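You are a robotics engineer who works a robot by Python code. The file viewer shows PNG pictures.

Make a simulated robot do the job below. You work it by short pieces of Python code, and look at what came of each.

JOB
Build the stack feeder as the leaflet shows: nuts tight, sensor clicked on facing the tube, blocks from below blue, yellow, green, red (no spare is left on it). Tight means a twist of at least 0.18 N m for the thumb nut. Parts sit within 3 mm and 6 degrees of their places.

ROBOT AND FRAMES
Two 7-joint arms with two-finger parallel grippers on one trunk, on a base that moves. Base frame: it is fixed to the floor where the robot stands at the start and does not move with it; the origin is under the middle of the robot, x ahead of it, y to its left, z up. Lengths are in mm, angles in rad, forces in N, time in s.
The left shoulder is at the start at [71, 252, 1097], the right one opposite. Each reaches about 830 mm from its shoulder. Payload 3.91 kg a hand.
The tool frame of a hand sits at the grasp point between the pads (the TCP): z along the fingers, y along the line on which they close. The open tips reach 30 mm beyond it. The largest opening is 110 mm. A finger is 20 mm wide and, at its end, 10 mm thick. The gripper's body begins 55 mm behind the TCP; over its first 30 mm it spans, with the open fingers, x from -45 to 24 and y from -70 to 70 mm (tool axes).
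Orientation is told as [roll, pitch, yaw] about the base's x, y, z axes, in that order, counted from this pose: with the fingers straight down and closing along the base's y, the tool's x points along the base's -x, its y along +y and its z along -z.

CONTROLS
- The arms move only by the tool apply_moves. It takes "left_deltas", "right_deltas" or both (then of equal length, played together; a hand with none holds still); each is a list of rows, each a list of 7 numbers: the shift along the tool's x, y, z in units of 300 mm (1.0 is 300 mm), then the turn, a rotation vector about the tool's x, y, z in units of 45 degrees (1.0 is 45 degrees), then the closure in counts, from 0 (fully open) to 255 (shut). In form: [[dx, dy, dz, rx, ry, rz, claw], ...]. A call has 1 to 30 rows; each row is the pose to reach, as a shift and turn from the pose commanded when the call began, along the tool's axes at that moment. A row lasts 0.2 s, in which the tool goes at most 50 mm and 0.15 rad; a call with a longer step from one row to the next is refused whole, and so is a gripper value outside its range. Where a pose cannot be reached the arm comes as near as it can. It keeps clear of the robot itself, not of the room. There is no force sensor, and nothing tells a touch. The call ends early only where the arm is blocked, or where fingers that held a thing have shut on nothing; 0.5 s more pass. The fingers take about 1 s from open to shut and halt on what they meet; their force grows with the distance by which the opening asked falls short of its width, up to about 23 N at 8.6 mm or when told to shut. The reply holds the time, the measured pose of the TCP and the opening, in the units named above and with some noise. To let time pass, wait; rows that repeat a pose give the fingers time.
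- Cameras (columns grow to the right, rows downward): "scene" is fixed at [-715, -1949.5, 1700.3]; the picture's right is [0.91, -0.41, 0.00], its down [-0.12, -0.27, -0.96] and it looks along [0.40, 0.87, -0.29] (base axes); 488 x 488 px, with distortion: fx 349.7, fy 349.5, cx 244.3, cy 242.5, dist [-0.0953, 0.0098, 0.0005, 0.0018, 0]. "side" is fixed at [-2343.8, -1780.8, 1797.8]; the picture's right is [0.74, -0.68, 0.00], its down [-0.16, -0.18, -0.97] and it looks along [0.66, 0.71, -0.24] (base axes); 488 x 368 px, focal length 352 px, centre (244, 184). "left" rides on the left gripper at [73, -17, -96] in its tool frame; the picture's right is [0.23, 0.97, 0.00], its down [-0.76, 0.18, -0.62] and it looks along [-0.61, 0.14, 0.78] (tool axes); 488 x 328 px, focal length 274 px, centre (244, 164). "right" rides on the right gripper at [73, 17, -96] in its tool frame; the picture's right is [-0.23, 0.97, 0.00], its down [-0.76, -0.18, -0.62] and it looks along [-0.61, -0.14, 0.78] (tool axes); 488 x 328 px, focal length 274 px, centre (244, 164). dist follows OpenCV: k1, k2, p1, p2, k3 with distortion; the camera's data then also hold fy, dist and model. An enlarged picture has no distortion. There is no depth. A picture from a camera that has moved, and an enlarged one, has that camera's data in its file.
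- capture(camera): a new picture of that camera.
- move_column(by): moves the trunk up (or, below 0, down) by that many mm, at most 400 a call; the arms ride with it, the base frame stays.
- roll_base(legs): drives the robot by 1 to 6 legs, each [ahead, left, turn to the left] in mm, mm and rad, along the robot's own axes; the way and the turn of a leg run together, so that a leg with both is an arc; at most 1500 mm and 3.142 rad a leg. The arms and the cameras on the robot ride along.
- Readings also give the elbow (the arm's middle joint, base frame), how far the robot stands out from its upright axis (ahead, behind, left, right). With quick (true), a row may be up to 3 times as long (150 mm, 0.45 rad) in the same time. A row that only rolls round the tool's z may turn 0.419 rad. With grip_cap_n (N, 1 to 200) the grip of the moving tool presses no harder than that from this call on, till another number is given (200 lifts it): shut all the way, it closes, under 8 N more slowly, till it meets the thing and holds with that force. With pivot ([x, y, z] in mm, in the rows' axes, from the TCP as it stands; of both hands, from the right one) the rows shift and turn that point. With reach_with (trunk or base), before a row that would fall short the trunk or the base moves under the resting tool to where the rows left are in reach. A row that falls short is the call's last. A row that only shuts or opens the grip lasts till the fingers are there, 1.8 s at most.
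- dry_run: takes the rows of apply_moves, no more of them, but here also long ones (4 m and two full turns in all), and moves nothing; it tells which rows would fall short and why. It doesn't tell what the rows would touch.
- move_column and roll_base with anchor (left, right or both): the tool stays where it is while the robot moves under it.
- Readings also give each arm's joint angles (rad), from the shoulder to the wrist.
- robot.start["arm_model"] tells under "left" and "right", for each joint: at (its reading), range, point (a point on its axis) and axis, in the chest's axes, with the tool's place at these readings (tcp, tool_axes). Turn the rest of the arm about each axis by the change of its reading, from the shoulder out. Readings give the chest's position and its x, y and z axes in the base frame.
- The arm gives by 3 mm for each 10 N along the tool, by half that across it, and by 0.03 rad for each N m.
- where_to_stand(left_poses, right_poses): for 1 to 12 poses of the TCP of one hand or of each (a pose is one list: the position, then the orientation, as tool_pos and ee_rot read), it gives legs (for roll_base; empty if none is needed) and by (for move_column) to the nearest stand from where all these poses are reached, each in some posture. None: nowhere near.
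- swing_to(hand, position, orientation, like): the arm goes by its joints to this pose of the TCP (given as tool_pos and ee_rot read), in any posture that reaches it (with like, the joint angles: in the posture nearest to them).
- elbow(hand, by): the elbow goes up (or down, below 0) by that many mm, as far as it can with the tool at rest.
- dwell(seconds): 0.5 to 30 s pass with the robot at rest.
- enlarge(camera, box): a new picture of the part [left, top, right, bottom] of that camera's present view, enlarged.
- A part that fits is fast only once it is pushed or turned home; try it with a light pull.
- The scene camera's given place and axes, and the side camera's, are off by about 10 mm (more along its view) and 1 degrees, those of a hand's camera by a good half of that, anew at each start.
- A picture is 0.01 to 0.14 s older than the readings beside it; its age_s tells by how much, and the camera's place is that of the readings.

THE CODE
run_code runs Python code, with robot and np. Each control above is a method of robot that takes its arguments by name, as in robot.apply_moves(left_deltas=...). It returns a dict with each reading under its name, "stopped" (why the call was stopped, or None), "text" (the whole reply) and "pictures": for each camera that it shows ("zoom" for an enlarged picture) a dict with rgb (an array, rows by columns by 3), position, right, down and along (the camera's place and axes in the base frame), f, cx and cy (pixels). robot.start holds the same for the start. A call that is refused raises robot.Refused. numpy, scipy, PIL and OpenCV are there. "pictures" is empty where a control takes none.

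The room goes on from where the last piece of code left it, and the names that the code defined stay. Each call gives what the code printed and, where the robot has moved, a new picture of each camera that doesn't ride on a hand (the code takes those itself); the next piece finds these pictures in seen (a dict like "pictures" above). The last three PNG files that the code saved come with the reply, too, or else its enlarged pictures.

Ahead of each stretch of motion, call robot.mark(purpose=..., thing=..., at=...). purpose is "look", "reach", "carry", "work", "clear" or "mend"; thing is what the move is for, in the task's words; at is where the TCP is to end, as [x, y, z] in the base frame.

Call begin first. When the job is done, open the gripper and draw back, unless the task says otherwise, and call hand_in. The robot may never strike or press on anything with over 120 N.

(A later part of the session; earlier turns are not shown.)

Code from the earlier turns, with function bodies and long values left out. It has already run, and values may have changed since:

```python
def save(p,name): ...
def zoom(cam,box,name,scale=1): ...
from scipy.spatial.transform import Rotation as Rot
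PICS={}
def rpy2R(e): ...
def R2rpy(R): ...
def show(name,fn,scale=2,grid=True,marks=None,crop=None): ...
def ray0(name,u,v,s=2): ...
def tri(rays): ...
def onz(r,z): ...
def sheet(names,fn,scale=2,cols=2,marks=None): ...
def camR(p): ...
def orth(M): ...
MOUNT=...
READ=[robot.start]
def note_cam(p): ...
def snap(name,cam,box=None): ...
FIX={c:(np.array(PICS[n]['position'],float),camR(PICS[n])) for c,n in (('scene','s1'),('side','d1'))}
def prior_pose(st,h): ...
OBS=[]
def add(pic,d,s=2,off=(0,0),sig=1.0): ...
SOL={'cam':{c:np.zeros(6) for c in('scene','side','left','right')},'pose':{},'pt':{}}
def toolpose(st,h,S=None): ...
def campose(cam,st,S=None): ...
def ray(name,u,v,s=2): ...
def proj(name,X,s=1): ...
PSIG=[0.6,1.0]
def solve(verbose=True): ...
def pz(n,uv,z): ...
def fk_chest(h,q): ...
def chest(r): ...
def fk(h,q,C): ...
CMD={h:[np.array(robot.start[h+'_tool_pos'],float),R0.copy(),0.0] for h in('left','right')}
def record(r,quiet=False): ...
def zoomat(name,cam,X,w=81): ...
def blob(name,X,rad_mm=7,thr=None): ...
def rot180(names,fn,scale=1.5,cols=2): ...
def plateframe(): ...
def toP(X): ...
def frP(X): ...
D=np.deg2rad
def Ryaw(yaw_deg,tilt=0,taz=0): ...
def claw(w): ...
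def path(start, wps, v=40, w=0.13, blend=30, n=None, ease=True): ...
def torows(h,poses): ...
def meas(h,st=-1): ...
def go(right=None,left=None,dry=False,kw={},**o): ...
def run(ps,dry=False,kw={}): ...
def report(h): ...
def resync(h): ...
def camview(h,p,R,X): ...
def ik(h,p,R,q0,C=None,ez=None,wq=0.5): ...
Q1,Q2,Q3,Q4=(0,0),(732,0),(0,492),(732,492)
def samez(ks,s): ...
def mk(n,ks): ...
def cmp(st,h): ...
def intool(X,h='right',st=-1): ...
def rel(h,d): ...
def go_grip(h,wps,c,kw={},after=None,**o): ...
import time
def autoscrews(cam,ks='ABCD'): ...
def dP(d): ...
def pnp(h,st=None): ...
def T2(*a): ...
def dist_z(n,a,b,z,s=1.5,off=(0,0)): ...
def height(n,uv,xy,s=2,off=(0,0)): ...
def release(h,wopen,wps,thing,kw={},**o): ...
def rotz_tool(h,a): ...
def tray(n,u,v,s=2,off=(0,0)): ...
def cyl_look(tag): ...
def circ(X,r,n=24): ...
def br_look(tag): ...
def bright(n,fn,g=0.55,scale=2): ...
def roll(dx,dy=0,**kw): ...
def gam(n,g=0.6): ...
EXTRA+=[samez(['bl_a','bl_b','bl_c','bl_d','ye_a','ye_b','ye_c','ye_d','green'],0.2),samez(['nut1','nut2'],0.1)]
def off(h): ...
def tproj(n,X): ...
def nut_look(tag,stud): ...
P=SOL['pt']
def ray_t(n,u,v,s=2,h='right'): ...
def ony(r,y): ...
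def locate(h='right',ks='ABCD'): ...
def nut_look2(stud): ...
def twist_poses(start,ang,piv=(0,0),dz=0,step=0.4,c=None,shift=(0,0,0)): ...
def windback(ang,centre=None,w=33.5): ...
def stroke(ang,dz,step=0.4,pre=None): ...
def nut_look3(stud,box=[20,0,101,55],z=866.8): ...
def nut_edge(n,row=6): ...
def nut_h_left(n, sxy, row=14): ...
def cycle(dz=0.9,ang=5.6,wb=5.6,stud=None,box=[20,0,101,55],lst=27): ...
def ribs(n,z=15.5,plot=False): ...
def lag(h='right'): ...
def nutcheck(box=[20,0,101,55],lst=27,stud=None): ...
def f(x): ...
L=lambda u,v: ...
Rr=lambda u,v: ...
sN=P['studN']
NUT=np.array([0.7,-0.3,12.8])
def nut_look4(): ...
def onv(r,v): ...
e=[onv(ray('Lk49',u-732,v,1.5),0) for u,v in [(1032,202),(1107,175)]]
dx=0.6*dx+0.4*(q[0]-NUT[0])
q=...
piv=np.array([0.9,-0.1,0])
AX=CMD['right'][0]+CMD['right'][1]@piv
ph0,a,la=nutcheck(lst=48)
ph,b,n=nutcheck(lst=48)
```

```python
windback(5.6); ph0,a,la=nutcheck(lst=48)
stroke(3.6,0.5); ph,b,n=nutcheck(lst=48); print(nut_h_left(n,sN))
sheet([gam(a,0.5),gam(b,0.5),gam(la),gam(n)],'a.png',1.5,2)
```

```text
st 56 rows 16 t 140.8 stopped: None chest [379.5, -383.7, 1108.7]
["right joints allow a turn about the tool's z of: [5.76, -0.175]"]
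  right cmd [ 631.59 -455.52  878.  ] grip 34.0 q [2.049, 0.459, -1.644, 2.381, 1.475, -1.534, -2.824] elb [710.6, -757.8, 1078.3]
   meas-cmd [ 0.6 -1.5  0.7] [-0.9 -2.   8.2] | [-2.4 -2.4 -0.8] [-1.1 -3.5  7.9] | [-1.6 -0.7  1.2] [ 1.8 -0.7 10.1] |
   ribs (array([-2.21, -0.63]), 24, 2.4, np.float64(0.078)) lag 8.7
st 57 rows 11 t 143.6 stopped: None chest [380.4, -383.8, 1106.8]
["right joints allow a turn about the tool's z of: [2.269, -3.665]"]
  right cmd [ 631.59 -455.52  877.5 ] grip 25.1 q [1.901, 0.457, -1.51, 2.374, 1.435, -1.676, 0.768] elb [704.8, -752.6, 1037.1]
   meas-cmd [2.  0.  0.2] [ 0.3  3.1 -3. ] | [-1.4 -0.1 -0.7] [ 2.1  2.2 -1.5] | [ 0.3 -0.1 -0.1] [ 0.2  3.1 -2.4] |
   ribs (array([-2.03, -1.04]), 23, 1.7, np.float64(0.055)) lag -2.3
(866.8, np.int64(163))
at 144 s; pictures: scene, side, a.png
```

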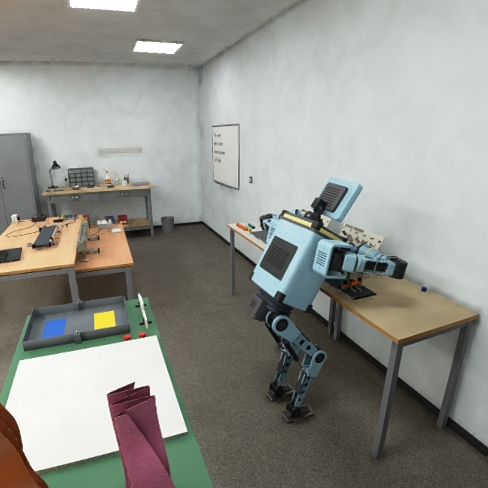

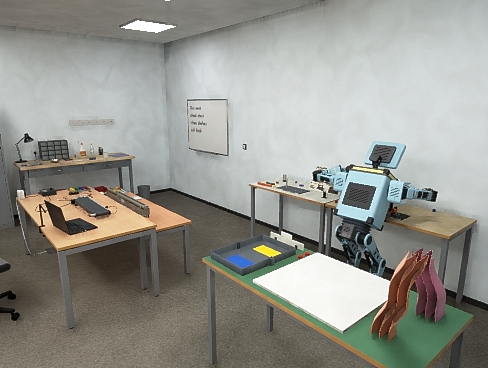

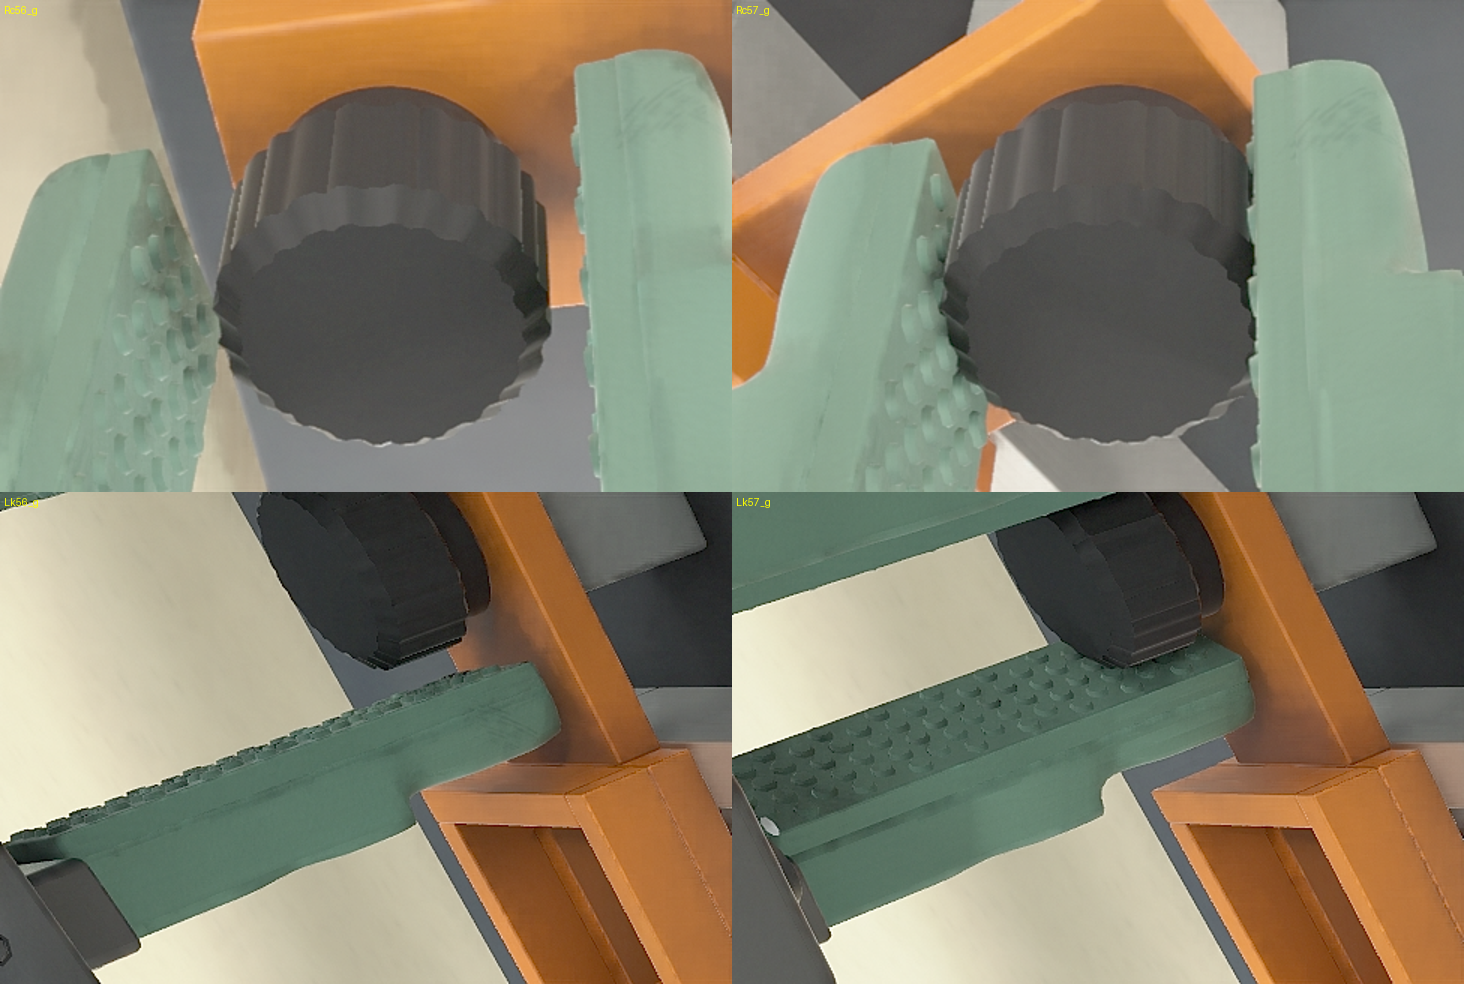

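```python
a,la=b,n
stroke(1.0,0.1,step=0.3); ph,b,n=nutcheck(lst=48)
sheet([gam(a,0.5),gam(b,0.5),gam(la),gam(n)],'a.png',1.5,2)
```

```text
st 58 rows 5 t 145.0 stopped: None chest [380.3, -384.4, 1108.2]
["right joints allow a turn about the tool's z of: [1.222, -4.712]"]
  right cmd [ 631.59 -455.52  877.4 ] grip 25.2 q [1.862, 0.456, -1.478, 2.377, 1.417, -1.712, 1.749] elb [705.3, -753.2, 1029.0]
   meas-cmd [-0.1 -0.4  1.4] [-1.  -0.2 12. ] | [-1.  -0.8  0. ] [ 1.8 -2.9 12.2] | [ 0.4 -1.   1. ] [ 1.1 -1.8 12.2] |
   ribs (array([-2.75, -1.01]), 23, 7.4, np.float64(0.061)) lag 12.2
at 145 s; pictures: scene, side, a.png
```

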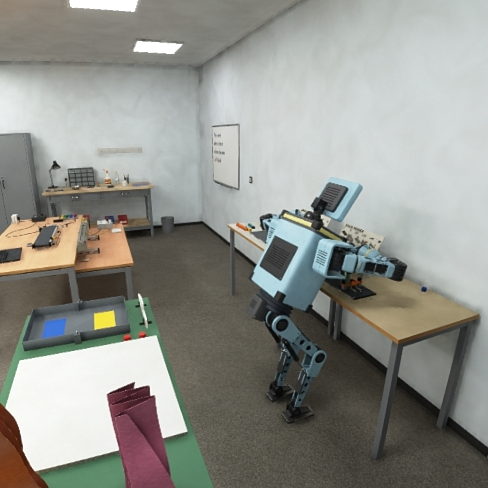

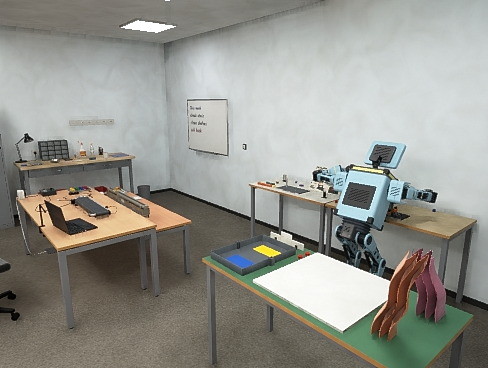

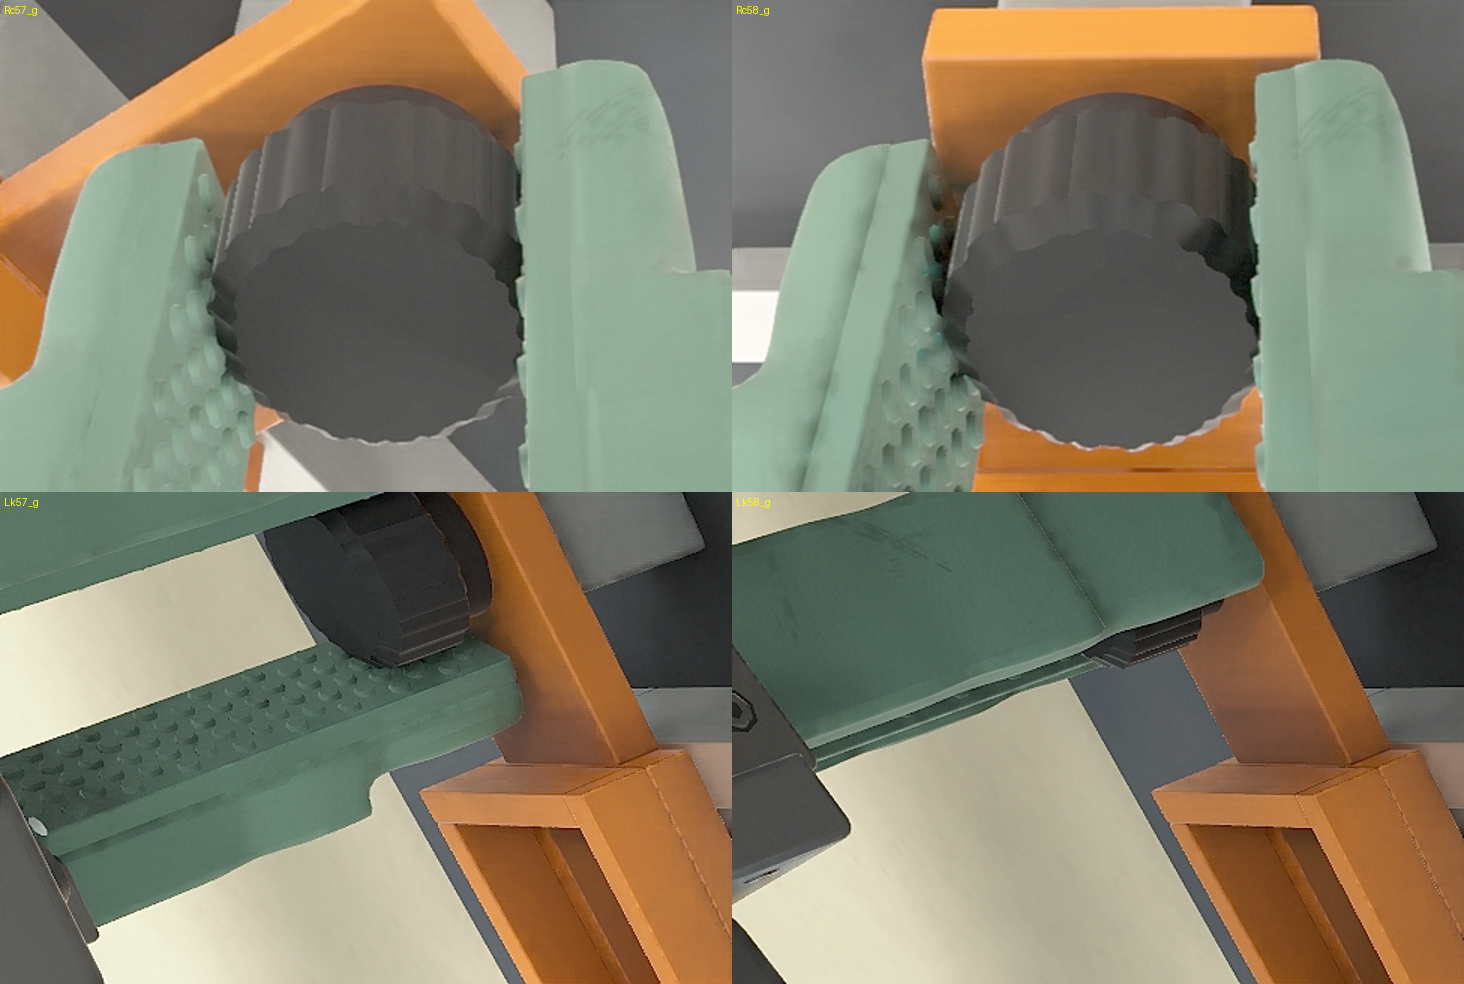

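```python
c=CMD['right'][0]
robot.mark(purpose='clear',thing='second thumb nut',at=c.tolist())
run({'right':[(c,CMD['right'][1],claw(36))]})
ph,b,n=nutcheck(lst=48)
def sq(pre):
    c=np.array([SOL['pt'][pre+k] for k in 'abcd']); e=np.roll(c,-1,0)-c
    a=np.angle(np.exp(4j*np.arctan2(e[:,1],e[:,0])).mean())/4
    return c.mean(0),np.degrees(a),np.linalg.norm(e,axis=1).mean()
cb,yb,sb=sq('bl_'); ct,yt,stb=sq('tb_'); print(cb,yb,sb,ct,yt,stb)
Rb=Ryaw(yb,25,yb); hb=np.array([np.cos(D(yb)),np.sin(D(yb)),0]); gbl=cb+2*hb+[0,0,-11]-30*Rb[:,2]; print(gbl)
gt=np.array([ct[0],ct[1],903.]); Rt=Ryaw(yt)
robot.mark(purpose='reach',thing='tube (left hand) and blue block (right hand)',at=gt.tolist())
wr=[(c+[0,0,42],),([800,-530,925],),(gbl+[-20,0,55],Rb,claw(44)),(gbl+[0.5,1,27],)]
wl=[(gt+[0,0,60],Rt,claw(58)),(gt+[0,0,33],)]
go(right=wr,left=wl,blend=18,dry=True); go(right=wr,left=wl,blend=18)
zoomat('R60u','right',cb,110); zoomat('L60t','left',ct-[0,0,25],200); snap('L60','left')
show(gam('R60u'),'a.png',2,marks=mk('R60u',['bl_a','bl_b','bl_c','bl_d'])); show('L60t','b.png',2,marks=mk('L60t',['tb_a','tb_b','tb_c','tb_d'])); show('L60','c.png')
```

```text
st 59 rows 1 t 145.5 stopped: None chest [380.3, -384.4, 1108.2]
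["right joints allow a turn about the tool's z of: [1.222, -4.712]"]
  right cmd [ 631.59 -455.52  877.4 ] grip 36.1 q [1.862, 0.456, -1.478, 2.377, 1.417, -1.712, 1.759] elb [705.3, -753.2, 1029.0]
   meas-cmd [ 0.  -0.4  1.5] [ 3.1 -0.6  3. ] | [-0.4 -0.2 -0.1] [ 2.  -3.   3.4] | [ 0.4 -1.   1. ] [ 1.1 -1.7  2.2] |
   ribs (array([-2.53, -0.87]), 24, 6.2, np.float64(0.079)) lag 2.9
[1074.35 -675.26  822.56] 22.191203382428554 24.22945172549772 [ 685.56 -154.85  898.13] 9.5717231782639 35.385479208260016
[1064.47 -679.29  838.75]
16 rows: every row is in reach
st 60 rows 16 t 149.3 stopped: None chest [379.5, -385.0, 1109.1]
["left joints allow a turn about the tool's z of: [1.396, -4.538]", "right joints allow a turn about the tool's z of: [2.967, -2.967]"]
  right cmd [1064.97 -678.29  865.75] grip 42.0 q [1.887, 0.562, -1.328, 0.927, 1.372, -1.131, -0.045] elb [691.9, -783.5, 1045.3]
   meas-cmd [ 1.  -0.3  0.6] [ 0.2 -2.8  4.3] | [-1.2 -1.6 -0.3] [ 2.7 -5.1  3.8] | [ 0.2 -1.1  1.8] [ 1.4 -4.3  3.2] |
  left cmd [ 685.56 -154.85  936.  ] grip 59.6 q [1.955, 1.011, -1.306, 2.391, -1.515, 1.728, -1.602] elb [593.7, 134.9, 1076.9]
   meas-cmd [-0.1  1.1  0.8] [ 3.6 -3.4  2.9] | [0.  0.2 1.5] [ 3.5 -5.3  2.6] | [-0.6 -0.7  2.4] [ 3.6 -2.6  4.1] |
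at 149 s; pictures: scene, side, a.png, b.png, c.png
```

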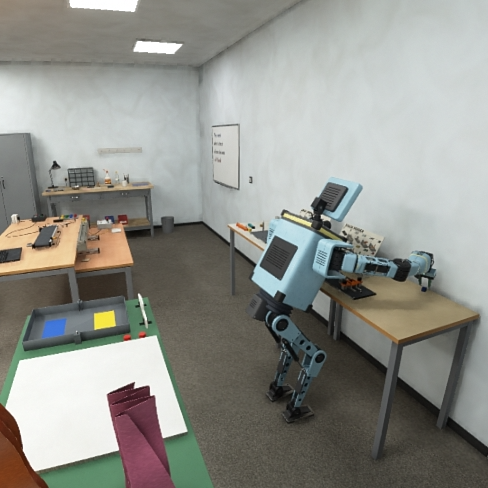

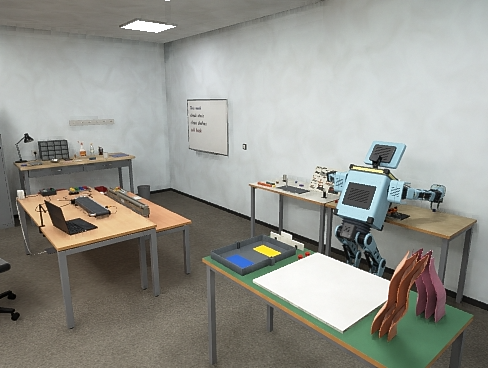

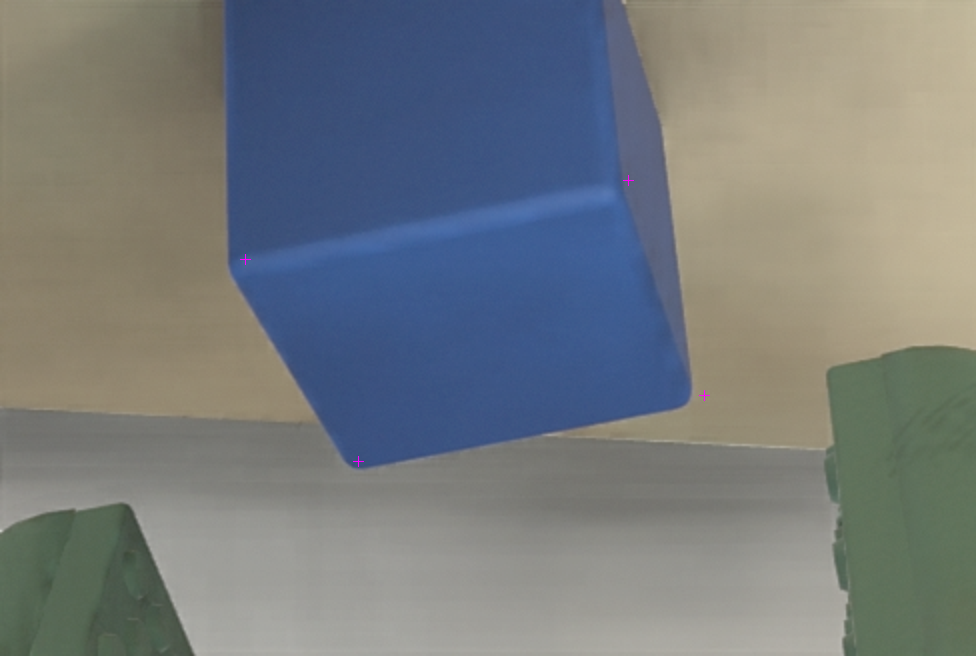

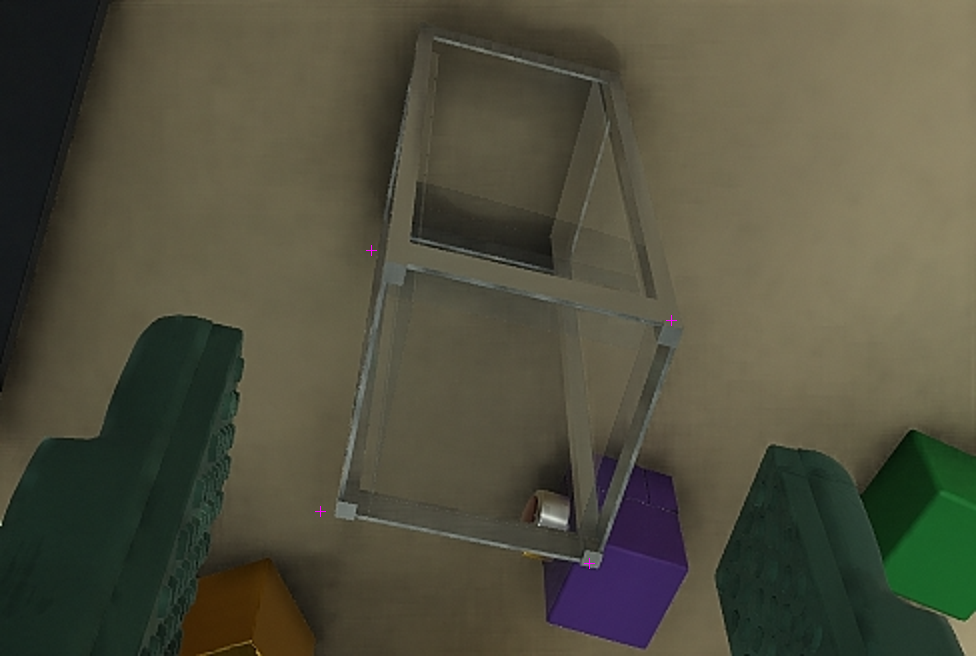

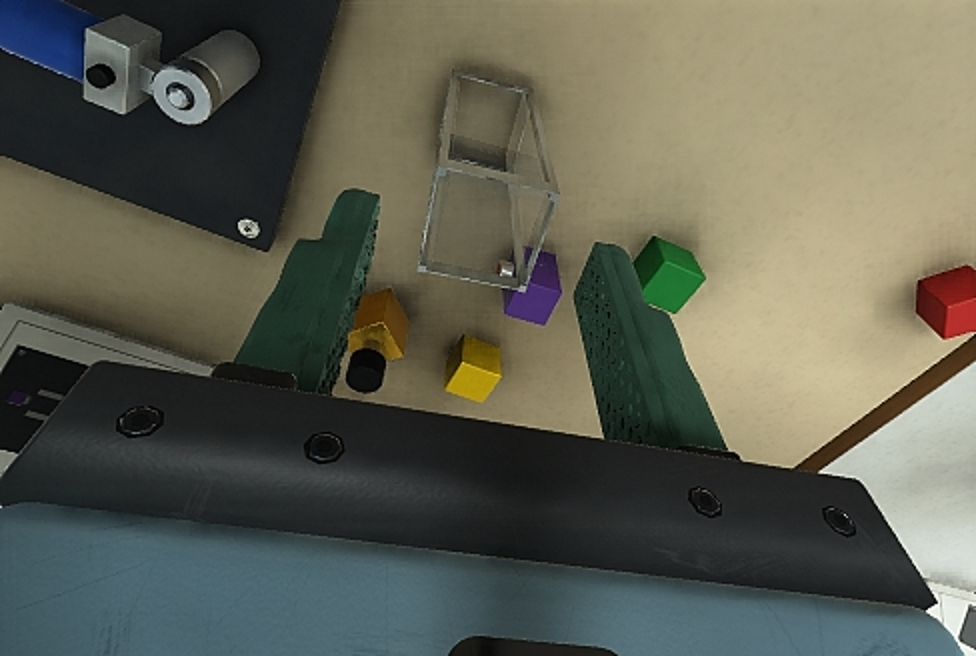

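```python
add('R60u',{'bl_d':(228,268),'bl_a':(615,190),'bl_b':(694,404),'bl_c':(350,471)},2,Q1,1.5)
add('L60t',{'tb_a':(387,261),'tb_b':(684,326),'tb_c':(600,569),'tb_d':(335,516),'se_c':(646,648),'se_d':(546,623),'se_b':(689,569),'tbb_a':(420,26),'tbb_b':(619,74)},2,Q1,0.8)
add('L60t',{('T','left',10,-29.8,30):(243,330),('T','left',10,29.8,30):(769,444),('T','left',-10,29.8,30):(715,574)},2,Q1,1.5)
add('L3t',{'tbb_a':(1133,571),'tbb_b':(1289,526)},1.5,Q4,1)
autoscrews('left','B')
zoomat('L60p','left',P['pin']); zoomat('L60r','left',P['red']); zoomat('L60y','left',P['ye_a']+[10,10,0]); zoomat('L60g','left',P['green'])
sheet(['L60p','L60r','L60y','L60g'],'a.png',1.5)
zoomat('L60a','left',ct,100); show('L60a','b.png')
```

```text
left [('B', True, 1.03, array([12. ,  2.8]))]
at 149 s; pictures: a.png, b.png
```

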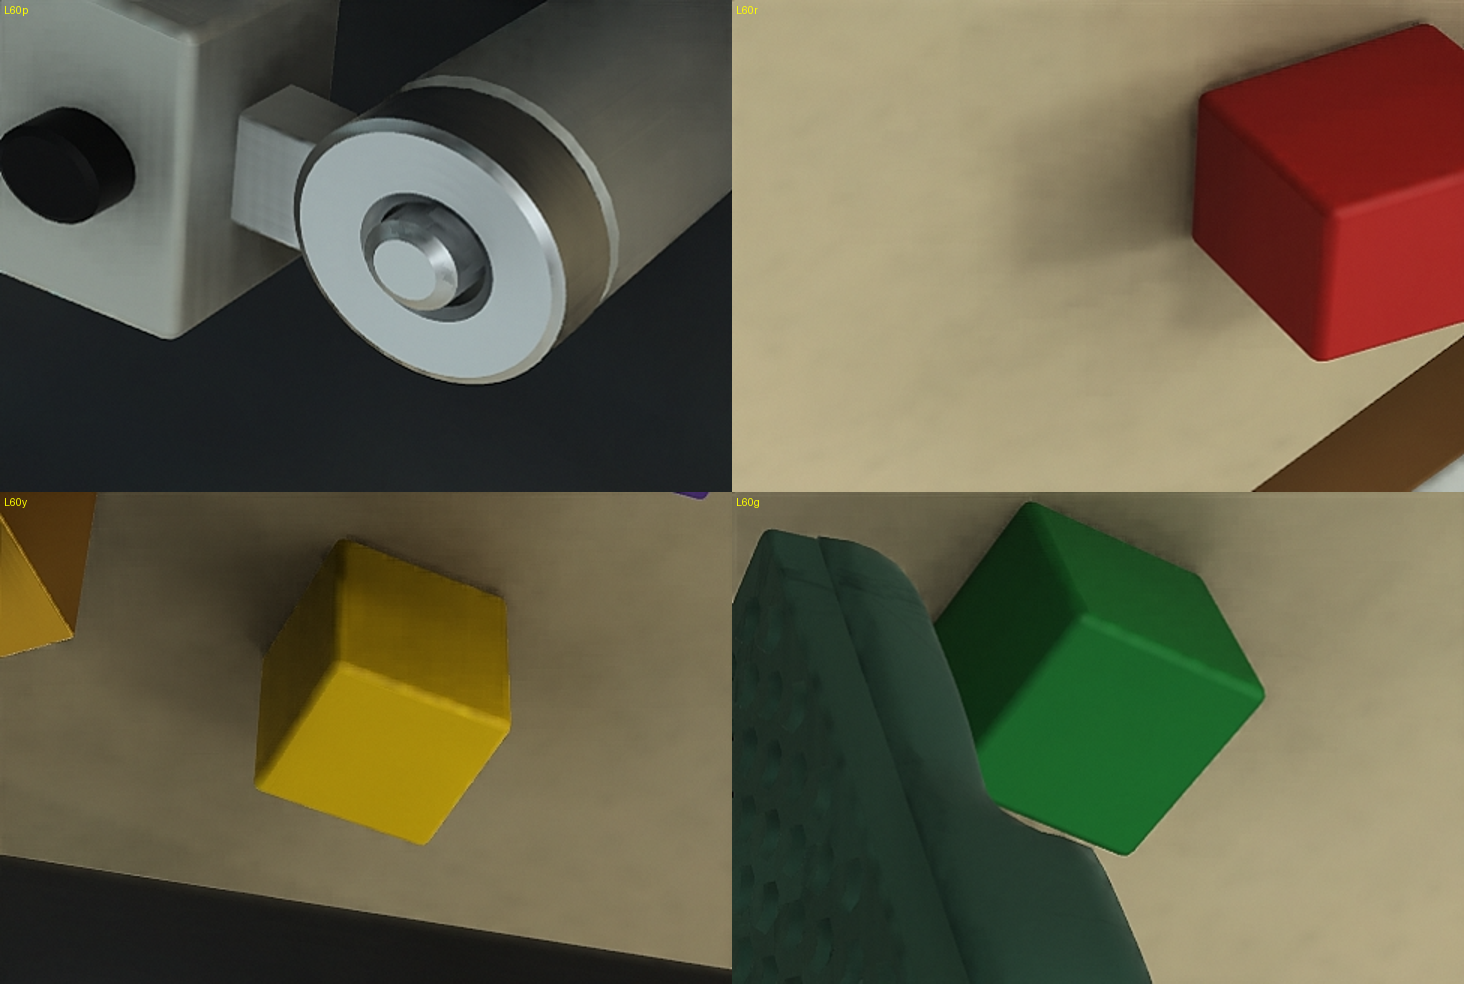

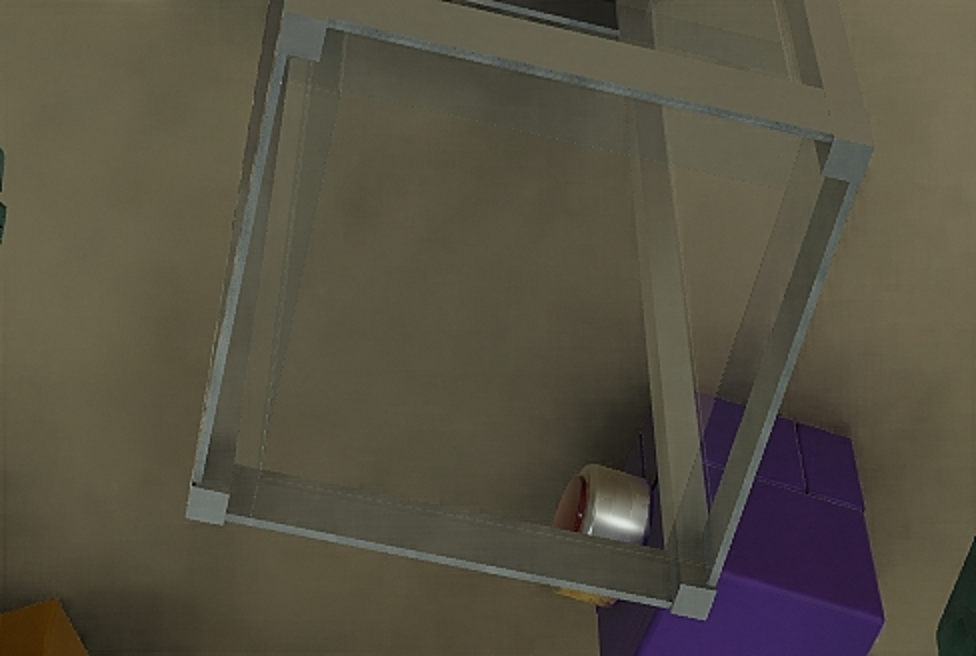

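```python
add('L60a',{'tb_a':(284,12),'tb_b':(872,148),'tb_c':(707,620),'tb_d':(185,517)},2,Q1,1.0)
add('L60p',{'pin':(403,269)},1.5,Q1,1.2); add('L60y',{'ye_a':(338,661),'ye_b':(512,724),'ye_c':(426,847),'ye_d':(253,788)},1.5,Q3,2)
add('L60g',{'gr_a':(1083,611),'gr_b':(1267,694),'gr_c':(1129,857)},1.5,Q4,2); add('L3g',{'gr_a':(948,178),'gr_b':(1268,188),'gr_c':(1197,441),'gr_d':(901,418)},1.5,Q2,2)
add('l1',{'gr_a':(542,343),'gr_b':(591,349),'gr_c':(586,383),'gr_d':(538,376)},2,Q1,1)
t=time.time(); solve(False); P=SOL['pt']; print(time.time()-t); cmp(60,'left'); cmp(60,'right'); print(SOL['cam'])
cb,yb2,sb=sq('bl_'); ct,yt2,stb=sq('tb_'); print(cb,yb2,sb,ct,yt2,stb)
for k in ['tb_a','tb_b','tb_c','tb_d','tbb_a','tbb_b']: print(k,P[k],intool(P[k],'left'))
print('inner',[intool(onz(ray('L60a',*uv),ct[2]),'left') for uv in [(337,97),(262,470),(780,188),(660,548)]])
print('blue rel',cb+2*hb+[0,0,-11]-30*Rb[:,2]-toolpose(60,'right')[0], R2rpy(toolpose(60,'right')[1]),R2rpy(Rb))
print(sq('gr_'),sq('ye_'))
print('red',[onz(ray('l1',*uv),822.5) for uv in [(845,340),(884,316),(911,349),(871,372)]],[onz(ray('L60r',u-732,v,1.5),822.5) for u,v in [(1330,213),(1318,362)]])
```

```text
rms 0.61 big: [('lfL', ('T', 'left', -10, -55, 30), [0.7, 2.6]), ('R3n', 'nut2', [0.4, 2.7]), ('R4s', ('T', 'right', -10, -21.9, 30), [2.7, 1.8]), ('R4s', ('T', 'right', 10, 21.9, 30), [-2.8, 0.9]), ('R21', 'peg', [-0.1, 2.8]), ('R48', 'ppin', [1.0, 3.3])]
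19.896724939346313
60 left vision [ 684.33 -155.6   938.68] others-vision [ 1.2  1.9 -1.9] [-0.4  1.   1.2] | [ 1.3  0.9 -1.2] [-0.6 -0.9  0.8] | [ 0.6  0.1 -0.3] [-0.5  1.8  2.3] | [ 1.2  0.7 -2.7] [-4.   4.4 -1.8] |
60 right vision [1064.51 -678.82  865.36] others-vision [1.5 0.2 0.9] [-1.3  1.1  0.3] | [-0.8 -1.1  0.1] [ 1.3 -1.2 -0.2] | [ 0.7 -0.6  2.2] [-0.1 -0.4 -0.8] | [0.5 0.5 0.4] [-1.5  3.9 -4. ] |
{'scene': array([-13.35,  -2.45,   9.9 ,  -2.13,   9.76,   3.22]), 'side': array([-2.64, -1.82,  7.39, 10.6 ,  2.15,  2.95]), 'left': array([  5.49,  -1.93,  -9.29, -10.16,  12.04,  -0.89]), 'right': array([ 11.83,  11.07,   2.57,  -0.34, -12.57,  -7.08])}
[1073.64 -675.65  822.89] 22.353681460171558 24.239197246868017 [ 685.   -154.41  898.95] 9.478170174872933 35.24886127147242
tb_a [ 670.5  -174.67  898.94] [ 17.04 -16.61  39.59]
tb_b [ 664.77 -139.99  898.96] [16.86 18.54 39.69]
tb_c [ 699.46 -134.03  898.95] [-18.34  18.59  39.88]
tb_d [ 705.27 -168.95  898.93] [-18.2  -16.82  39.78]
tbb_a [ 670.58 -174.44  799.53] [ 17.42 -16.72 139.01]
tbb_b [ 664.43 -139.87  799.73] [ 17.68  18.39 138.92]
inner [array([ 12.65, -12.77,  39.62]), array([-13.48, -12.57,  39.76]), array([13.05, 14.02, 39.71]), array([-13.47,  13.92,  39.84])]
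blue rel [ -0.76  -0.86 -26.28] [-0.   -0.44  0.39] [-0.   -0.44  0.39]
(array([715.92, -41.  , 824.46]), np.float64(-2.68425300614149), np.float64(24.18651898265809)) (array([ 815.21, -105.96,  822.9 ]), np.float64(-3.538490350237389), np.float64(24.533782824152823))
red [array([670.86,  95.16, 822.5 ]), array([651.69, 109.78, 822.5 ]), array([668.88, 129.55, 822.5 ]), array([688.49, 114.19, 822.5 ])] [array([671.5 ,  97.04, 822.5 ]), array([687.85, 115.48, 822.5 ])]
at 149 s; pictures: none, as the robot has not moved
```

```python
SOL['g']=np.zeros(3)
EXTRA+=[samez(['tbb_a','tbb_b','sl_nrb','sl_nlb'],0.4),samez(['gr_a','gr_b','gr_c','gr_d','green','ye_a'],0.2)]
def solve(verbose=False,iters=8):
    cnt={}
    for o in OBS:
        if not isinstance(o[1],tuple): cnt.setdefault(o[1],set()).add((PICS[o[0]]['cam'],PICS[o[0]]['st'] if PICS[o[0]]['cam'] in MOUNT else 0))
    pts=[k for k,c in cnt.items() if len(c)>=2]; pi={k:i for i,k in enumerate(pts)}
    obs=[o for o in OBS if isinstance(o[1],tuple) or o[1] in pi]
    poses=sorted({(PICS[o[0]]['st'],PICS[o[0]]['cam']) for o in obs if PICS[o[0]]['cam'] in MOUNT}|{(PICS[o[0]]['st'],o[1][1]) for o in obs if isinstance(o[1],tuple)}); qi={q:i for i,q in enumerate(poses)}
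    for k in pts:
        if k not in SOL['pt']: SOL['pt'][k]=tri([ray(o[0],o[2],o[3],1) for o in obs if o[1]==k])[0]
    cams=['scene','side','left','right']; nP=len(poses)
    pp=[prior_pose(*q) for q in poses]; p0=np.array([a[0] for a in pp]+[np.zeros(3)]); Rp0=np.array([a[1] for a in pp]+[np.eye(3)])
    ci=np.array([cams.index(PICS[o[0]]['cam']) for o in obs]); oi=np.array([qi.get((PICS[o[0]]['st'],PICS[o[0]]['cam']),nP) for o in obs])
    isT=np.array([isinstance(o[1],tuple) for o in obs]); xi=np.array([0 if t else pi[o[1]] for o,t in zip(obs,isT)])
    Ti=np.array([qi[(PICS[o[0]]['st'],o[1][1])] for o,t in zip(obs,isT) if t]); TX=np.array([o[1][2:] for o,t in zip(obs,isT) if t],float)
    K=np.array([[PICS[o[0]]['f'],PICS[o[0]]['cx'],PICS[o[0]]['cy'],o[2],o[3],o[4]] for o in obs])
    x=np.concatenate([SOL['cam'][c] for c in cams]+[SOL['g']]+[SOL['pose'].get(q,np.zeros(6)) for q in poses]+[SOL['pt'][k] for k in pts])
    sig=np.concatenate([[10,10,20,15,15,15]]*2+[[6,6,7,9,9,9]]*2+[[0.3,0.7,0.1]]+[np.repeat(PSIG,3)]*nP)
    def res(x):
        c=x[:24].reshape(4,6); g=x[24:27]; q=np.vstack([x[27:27+6*nP].reshape(-1,6),np.zeros(6)]); X=x[27+6*nP:].reshape(-1,3)
        Rt=Rot.from_rotvec(q[:,3:]*1e-3).as_matrix()@Rp0; pt=p0+q[:,:3]; dR=Rot.from_rotvec(c[:,3:]*1e-3).as_matrix()
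        mo=np.array([FIX[n][0]+FIX[n][1]@c[i,:3] if n in FIX else MOUNT[n][0]+c[i,:3] for i,n in enumerate(cams)]); mR=np.array([(FIX[n][1] if n in FIX else MOUNT[n][1])@dR[i] for i,n in enumerate(cams)])
        W=X[xi].copy(); W[isT]=pt[Ti]+np.einsum('nij,nj->ni',Rt[Ti],TX+np.sign(TX)*g)
        l=np.einsum('nji,nj->ni',Rt[oi],W-pt[oi])-mo[ci]; v=np.einsum('nji,nj->ni',mR[ci],l)
        r=(K[:,1:3]+K[:,:1]*v[:,:2]/v[:,2:]-K[:,3:5])/K[:,5:]
        PD={k:X[i] for k,i in pi.items()}
        return np.concatenate([r.ravel(),x[:len(sig)]/sig]+[np.array(e(PD),float) for e in EXTRA])
    for it in range(iters):
        r=res(x)
        if it<2: J=np.stack([(res(x+1e-4*e)-r)/1e-4 for e in np.eye(len(x))],1)
        w=1/np.sqrt(1+(r/2.5)**2); H=J.T@(J*w[:,None]); x=x-np.linalg.solve(H,J.T@(w*r))
    sd=np.sqrt(np.diag(np.linalg.inv(H)))
    SOL['cam']={n:x[6*i:6*i+6] for i,n in enumerate(cams)}; SOL['g']=x[24:27]; SOL['pose']={q:x[27+6*i:33+6*i] for q,i in qi.items()}
    SOL['pt'].update({k:x[27+6*nP+3*i:30+6*nP+3*i] for k,i in pi.items()})
    r=res(x)[:2*len(obs)].reshape(-1,2)
    print('rms',np.sqrt((r**2).mean()).round(2),'big:',[(o[0],o[1],rr.round(1).tolist()) for o,rr in zip(obs,r) if np.abs(rr).max()>2.8])
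    if verbose:
        for i,n in enumerate(cams): print(n,x[6*i:6*i+6],sd[6*i:6*i+6])
        print('g',x[24:27],sd[24:27])
t=time.time(); solve(True); P=SOL['pt']; print(time.time()-t); cmp(60,'left'); cmp(60,'right')
cb,yb2,sb=sq('bl_'); ct,yt2,stb=sq('tb_'); print(cb,yb2,sb,ct,yt2,stb)
for k in ['tb_a','tb_b','tb_c','tb_d','tbb_a','tbb_b']: print(k,P[k],intool(P[k],'left'))
print('blue rel',cb+2*hb+[0,0,-11]-30*Rb[:,2]-toolpose(60,'right')[0])
print(plateframe()); 
for k in ['A','B','C','D','pin','ppin','studN','studF','peg','ch_in_n']: print(k,toP(P[k]))
```

```text
rms 0.57 big: [('rfR', ('T', 'right', -10, 55, 30), [-0.2, -3.8]), ('R48', 'ppin', [1.1, 3.4])]
scene [-12.08  -1.12   6.57  -1.37   8.63   2.11] [3.65 3.86 2.77 1.55 1.59 1.34]
side [-1.94 -0.39  0.91 11.15  1.21  2.33] [6.64 7.14 7.62 2.06 1.98 2.21]
left [  6.52  -2.29 -11.14 -10.92  12.77  -1.15] [0.32 0.24 0.44 1.07 0.99 0.9 ]
right [ 12.52  11.21   1.28  -0.73 -12.36  -7.5 ] [0.24 0.17 0.33 0.97 0.78 0.78]
g [-0.18  0.91 -0.  ] [0.1  0.13 0.1 ]
0.5255722999572754
60 left vision [ 684.55 -154.83  938.06] others-vision [ 0.9  1.1 -1.3] [-0.4  1.2  0.8] | [ 1.   0.1 -0.6] [-0.5 -0.7  0.5] | [ 0.4 -0.7  0.3] [-0.4  2.   1.9] | [ 1.  -0.  -2.1] [-4.   4.6 -2.1] |
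60 right vision [1065.04 -678.82  865.9 ] others-vision [1.  0.2 0.4] [-1.3  1.1  0.3] | [-1.3 -1.1 -0.4] [ 1.3 -1.2 -0.2] | [ 0.2 -0.6  1.7] [-0.1 -0.4 -0.8] | [-0.1  0.5 -0.1] [-1.5  3.9 -4. ] |
[1073.66 -675.83  823.94] 22.405947992653143 24.319769598145236 [ 684.56 -153.93  899.79] 9.52726871259676 35.372821126211925
tb_a [ 670.03 -174.27  899.79] [ 17.79 -16.84  38.13]
tb_b [ 664.25 -139.48  899.8 ] [17.63 18.42 38.23]
tb_c [ 699.07 -133.46  899.79] [-17.71  18.5   38.42]
tb_d [ 704.92 -168.5   899.78] [-17.57 -17.03  38.32]
tbb_a [ 670.18 -173.99  799.98] [ 18.11 -16.91 137.94]
tbb_b [ 664.02 -139.32  800.02] [ 18.35  18.3  138.01]
blue rel [ -1.27  -1.05 -25.77]
(array([ 686.82, -458.68,    0.  ]), np.float64(-0.04550195790084352))
A [-73.89 224.06 812.38]
B [ 74.12 224.12 812.35]
C [ -74.02 -114.03  812.38]
D [  74.12 -113.87  812.37]
pin [ -0.26 204.71 865.5 ]
ppin [ -0.    73.02 865.58]
studN [-56.03  -0.03 858.88]
studF [ 56.03   0.03 858.64]
peg [ -0.1  -84.88 823.38]
ch_in_n [-14.37  85.92 837.52]
at 149 s; pictures: none, as the robot has not moved
```

```python
def both_grip(wr,wl,cr,cl,**o):
    pr=path(CMD['right'],wr,**o); pl=path(CMD['left'],wl,**o); n=max(len(pr),len(pl))
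    pr=path(CMD['right'],wr,n=n,**o); pl=path(CMD['left'],wl,n=n,**o)
    pr+=[pr[-1],(pr[-1][0],pr[-1][1],cr)]; pl+=[pl[-1],(pl[-1][0],pl[-1][1],cl)]
    return run({'right':pr,'left':pl})
both_grip([(CMD['right'][0]+[-1.3,-1.05,-25.8],)],[(rel('left',[0,0.76,33.3]),)],255,255,v=16)
snap('R61u','right',[165,85,295,172]); snap('L61t','left',[130,20,370,181]); snap('L61a','left',[190,130,330,224])
show(gam('R61u'),'a.png'); show('L61t','b.png'); show('L61a','c.png')
```

```text
st 61 rows 6 t 151.5 stopped: None chest [379.5, -385.0, 1109.2]
["left joints allow a turn about the tool's z of: [1.396, -4.538]", "right joints allow a turn about the tool's z of: [3.142, -2.967]"]
  right cmd [1063.67 -679.34  839.95] grip 24.0 q [1.843, 0.557, -1.326, 0.911, 1.36, -1.089, -0.058] elb [691.4, -786.5, 1031.1]
   meas-cmd [ 0.2 -1.6  0.8] [ 0.2 -2.8  4.3] | [-1.4 -2.7  0.5] [ 1.6 -6.   2.1] | [-0.2 -2.1  1.1] [ 0.1 -3.9  3.2] |
  left cmd [ 685.43 -154.1   902.7 ] grip 34.4 q [1.895, 1.023, -1.372, 2.395, -1.621, 1.67, -1.618] elb [590.0, 140.0, 1066.8]
   meas-cmd [0.7 0.3 0.6] [ 3.6 -3.4  2.9] | [1.3 1.  0.8] [ 2.6 -4.6  4.3] | [-0.3 -0.3  1.3] [ 4.5 -1.8  3.2] |
at 152 s; pictures: scene, side, a.png, b.png, c.png
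```

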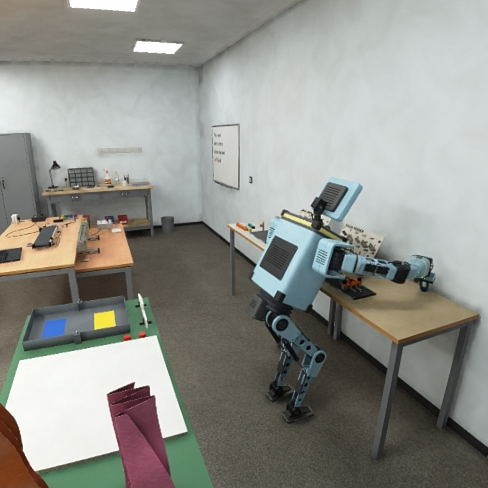

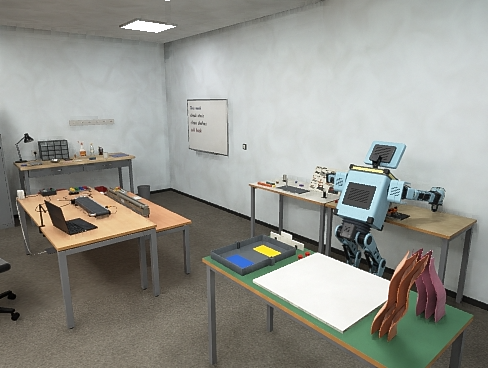

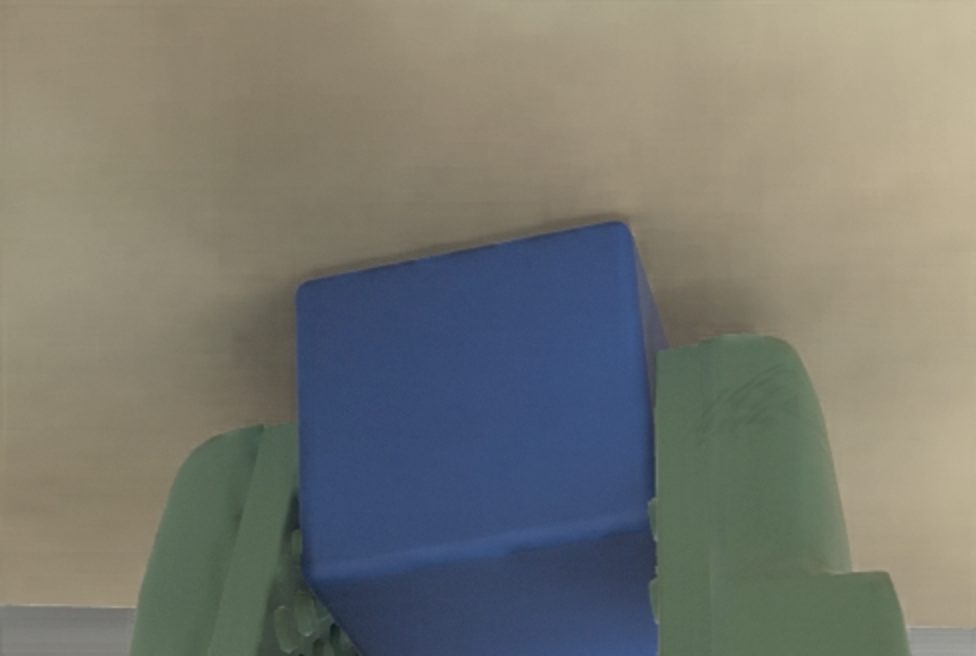

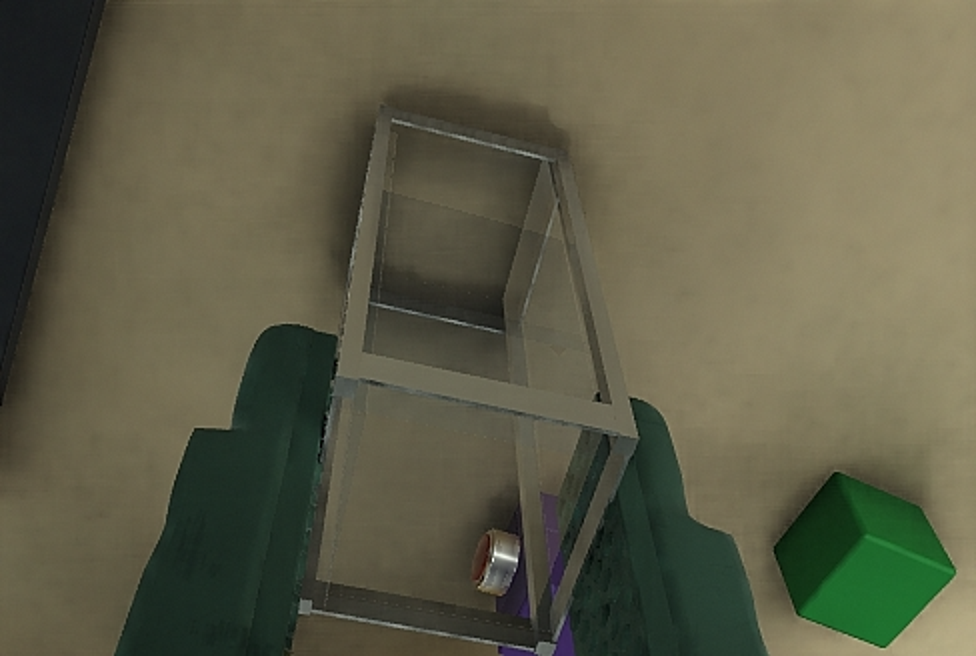

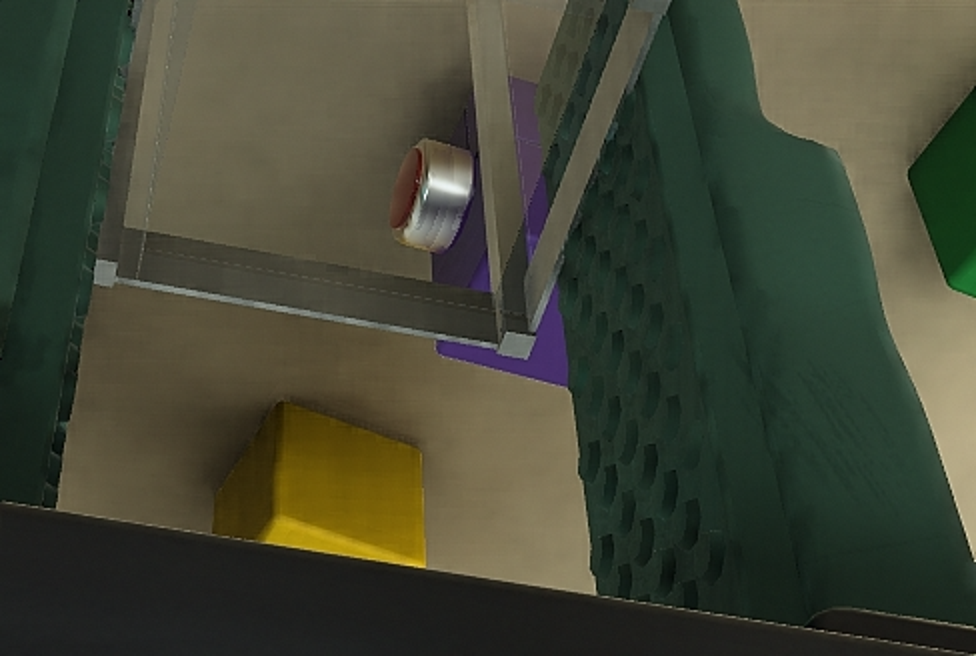

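```python
PY=np.degrees(plateframe()[1]); Rw=Ryaw(PY+90,25,PY+90); PW=np.array([772,-600,950.])
print(camview('right',PW,Rw,[frP([x,y,z]) for x,y,z in[(0,0,858),(23,-23,858),(-23,-23,858),(0,0,946),(18,-18,946)]]))
cl=CMD['left'][0]; cr=CMD['right'][0]; tt=frP([0,0,cl[2]+46])
robot.mark(purpose='carry',thing='tube',at=tt.tolist())
wl=[(cl+[0,0,95],),(tt+[0,0,50],Ryaw(PY)),(tt+[0.5,0,16],)]
wr=[(cr+[-15,0,50],),(PW,Rw)]
go(right=wr,left=wl,blend=20,dry=True)
```

```text
(array([ 738.47, -716.13,  999.7 ]), array([[342.95, 137.08],
       [321.  , 129.3 ],
       [370.93, 119.68],
       [369.  , 221.78],
       [350.59, 219.68]]))
13 rows: every row is in reach
at 152 s; pictures: scene, side
```

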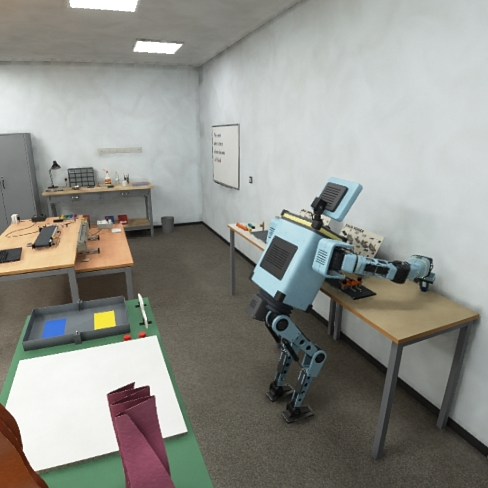

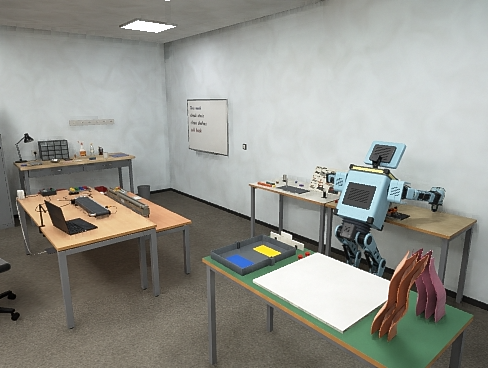

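```python
PW=np.array([762,-600,950.]); wr=[(cr+[-15,0,50],),(PW,Rw)]
go(right=wr,left=wl,blend=20,v=36)
def tube_look():
    tag=str(len(READ)-1); zoomat('Rt'+tag,'right',frP([0,0,860]),90); zoomat('Lt'+tag,'left',frP([0,0,858]),100); snap('L'+tag,'left'); snap('R'+tag,'right')
    show(gam('Rt'+tag,0.8),'a.png'); show(gam('Lt'+tag,0.7),'b.png'); sheet(['L'+tag,'R'+tag],'c.png',2,1)
tube_look()
```

```text
st 62 rows 14 t 155.4 stopped: None chest [380.6, -383.1, 1107.7]
["left joints allow a turn about the tool's z of: [1.571, -4.712]", "right joints allow a turn about the tool's z of: [3.491, -2.443]"]
  right cmd [ 762. -600.  950.] grip 24.0 q [1.885, 1.119, -1.248, 2.133, 1.782, -1.349, -0.527] elb [569.8, -923.3, 1072.8]
   meas-cmd [ 0.2 -1.1  0.1] [ 2.5 -3.7  0. ] | [-1.6 -0.7 -0.8] [ 4.6 -2.7  1.8] | [ 0.5 -0.4 -0.7] [ 3.5 -3.3 -0.6] |
  left cmd [ 687.32 -458.68  964.7 ] grip 34.4 q [2.178, 0.014, -1.475, 1.81, -1.466, 1.648, -1.391] elb [728.1, -156.0, 1129.7]
   meas-cmd [ 0.4 -0.5  0.7] [ 2.9 -3.1 -1.5] | [ 0.2 -0.6  1.1] [ 2.  -4.  -1.8] | [ 1.5  0.1 -0.1] [ 3.2 -1.8 -1.8] |
at 155 s; pictures: scene, side, a.png, b.png, c.png
```

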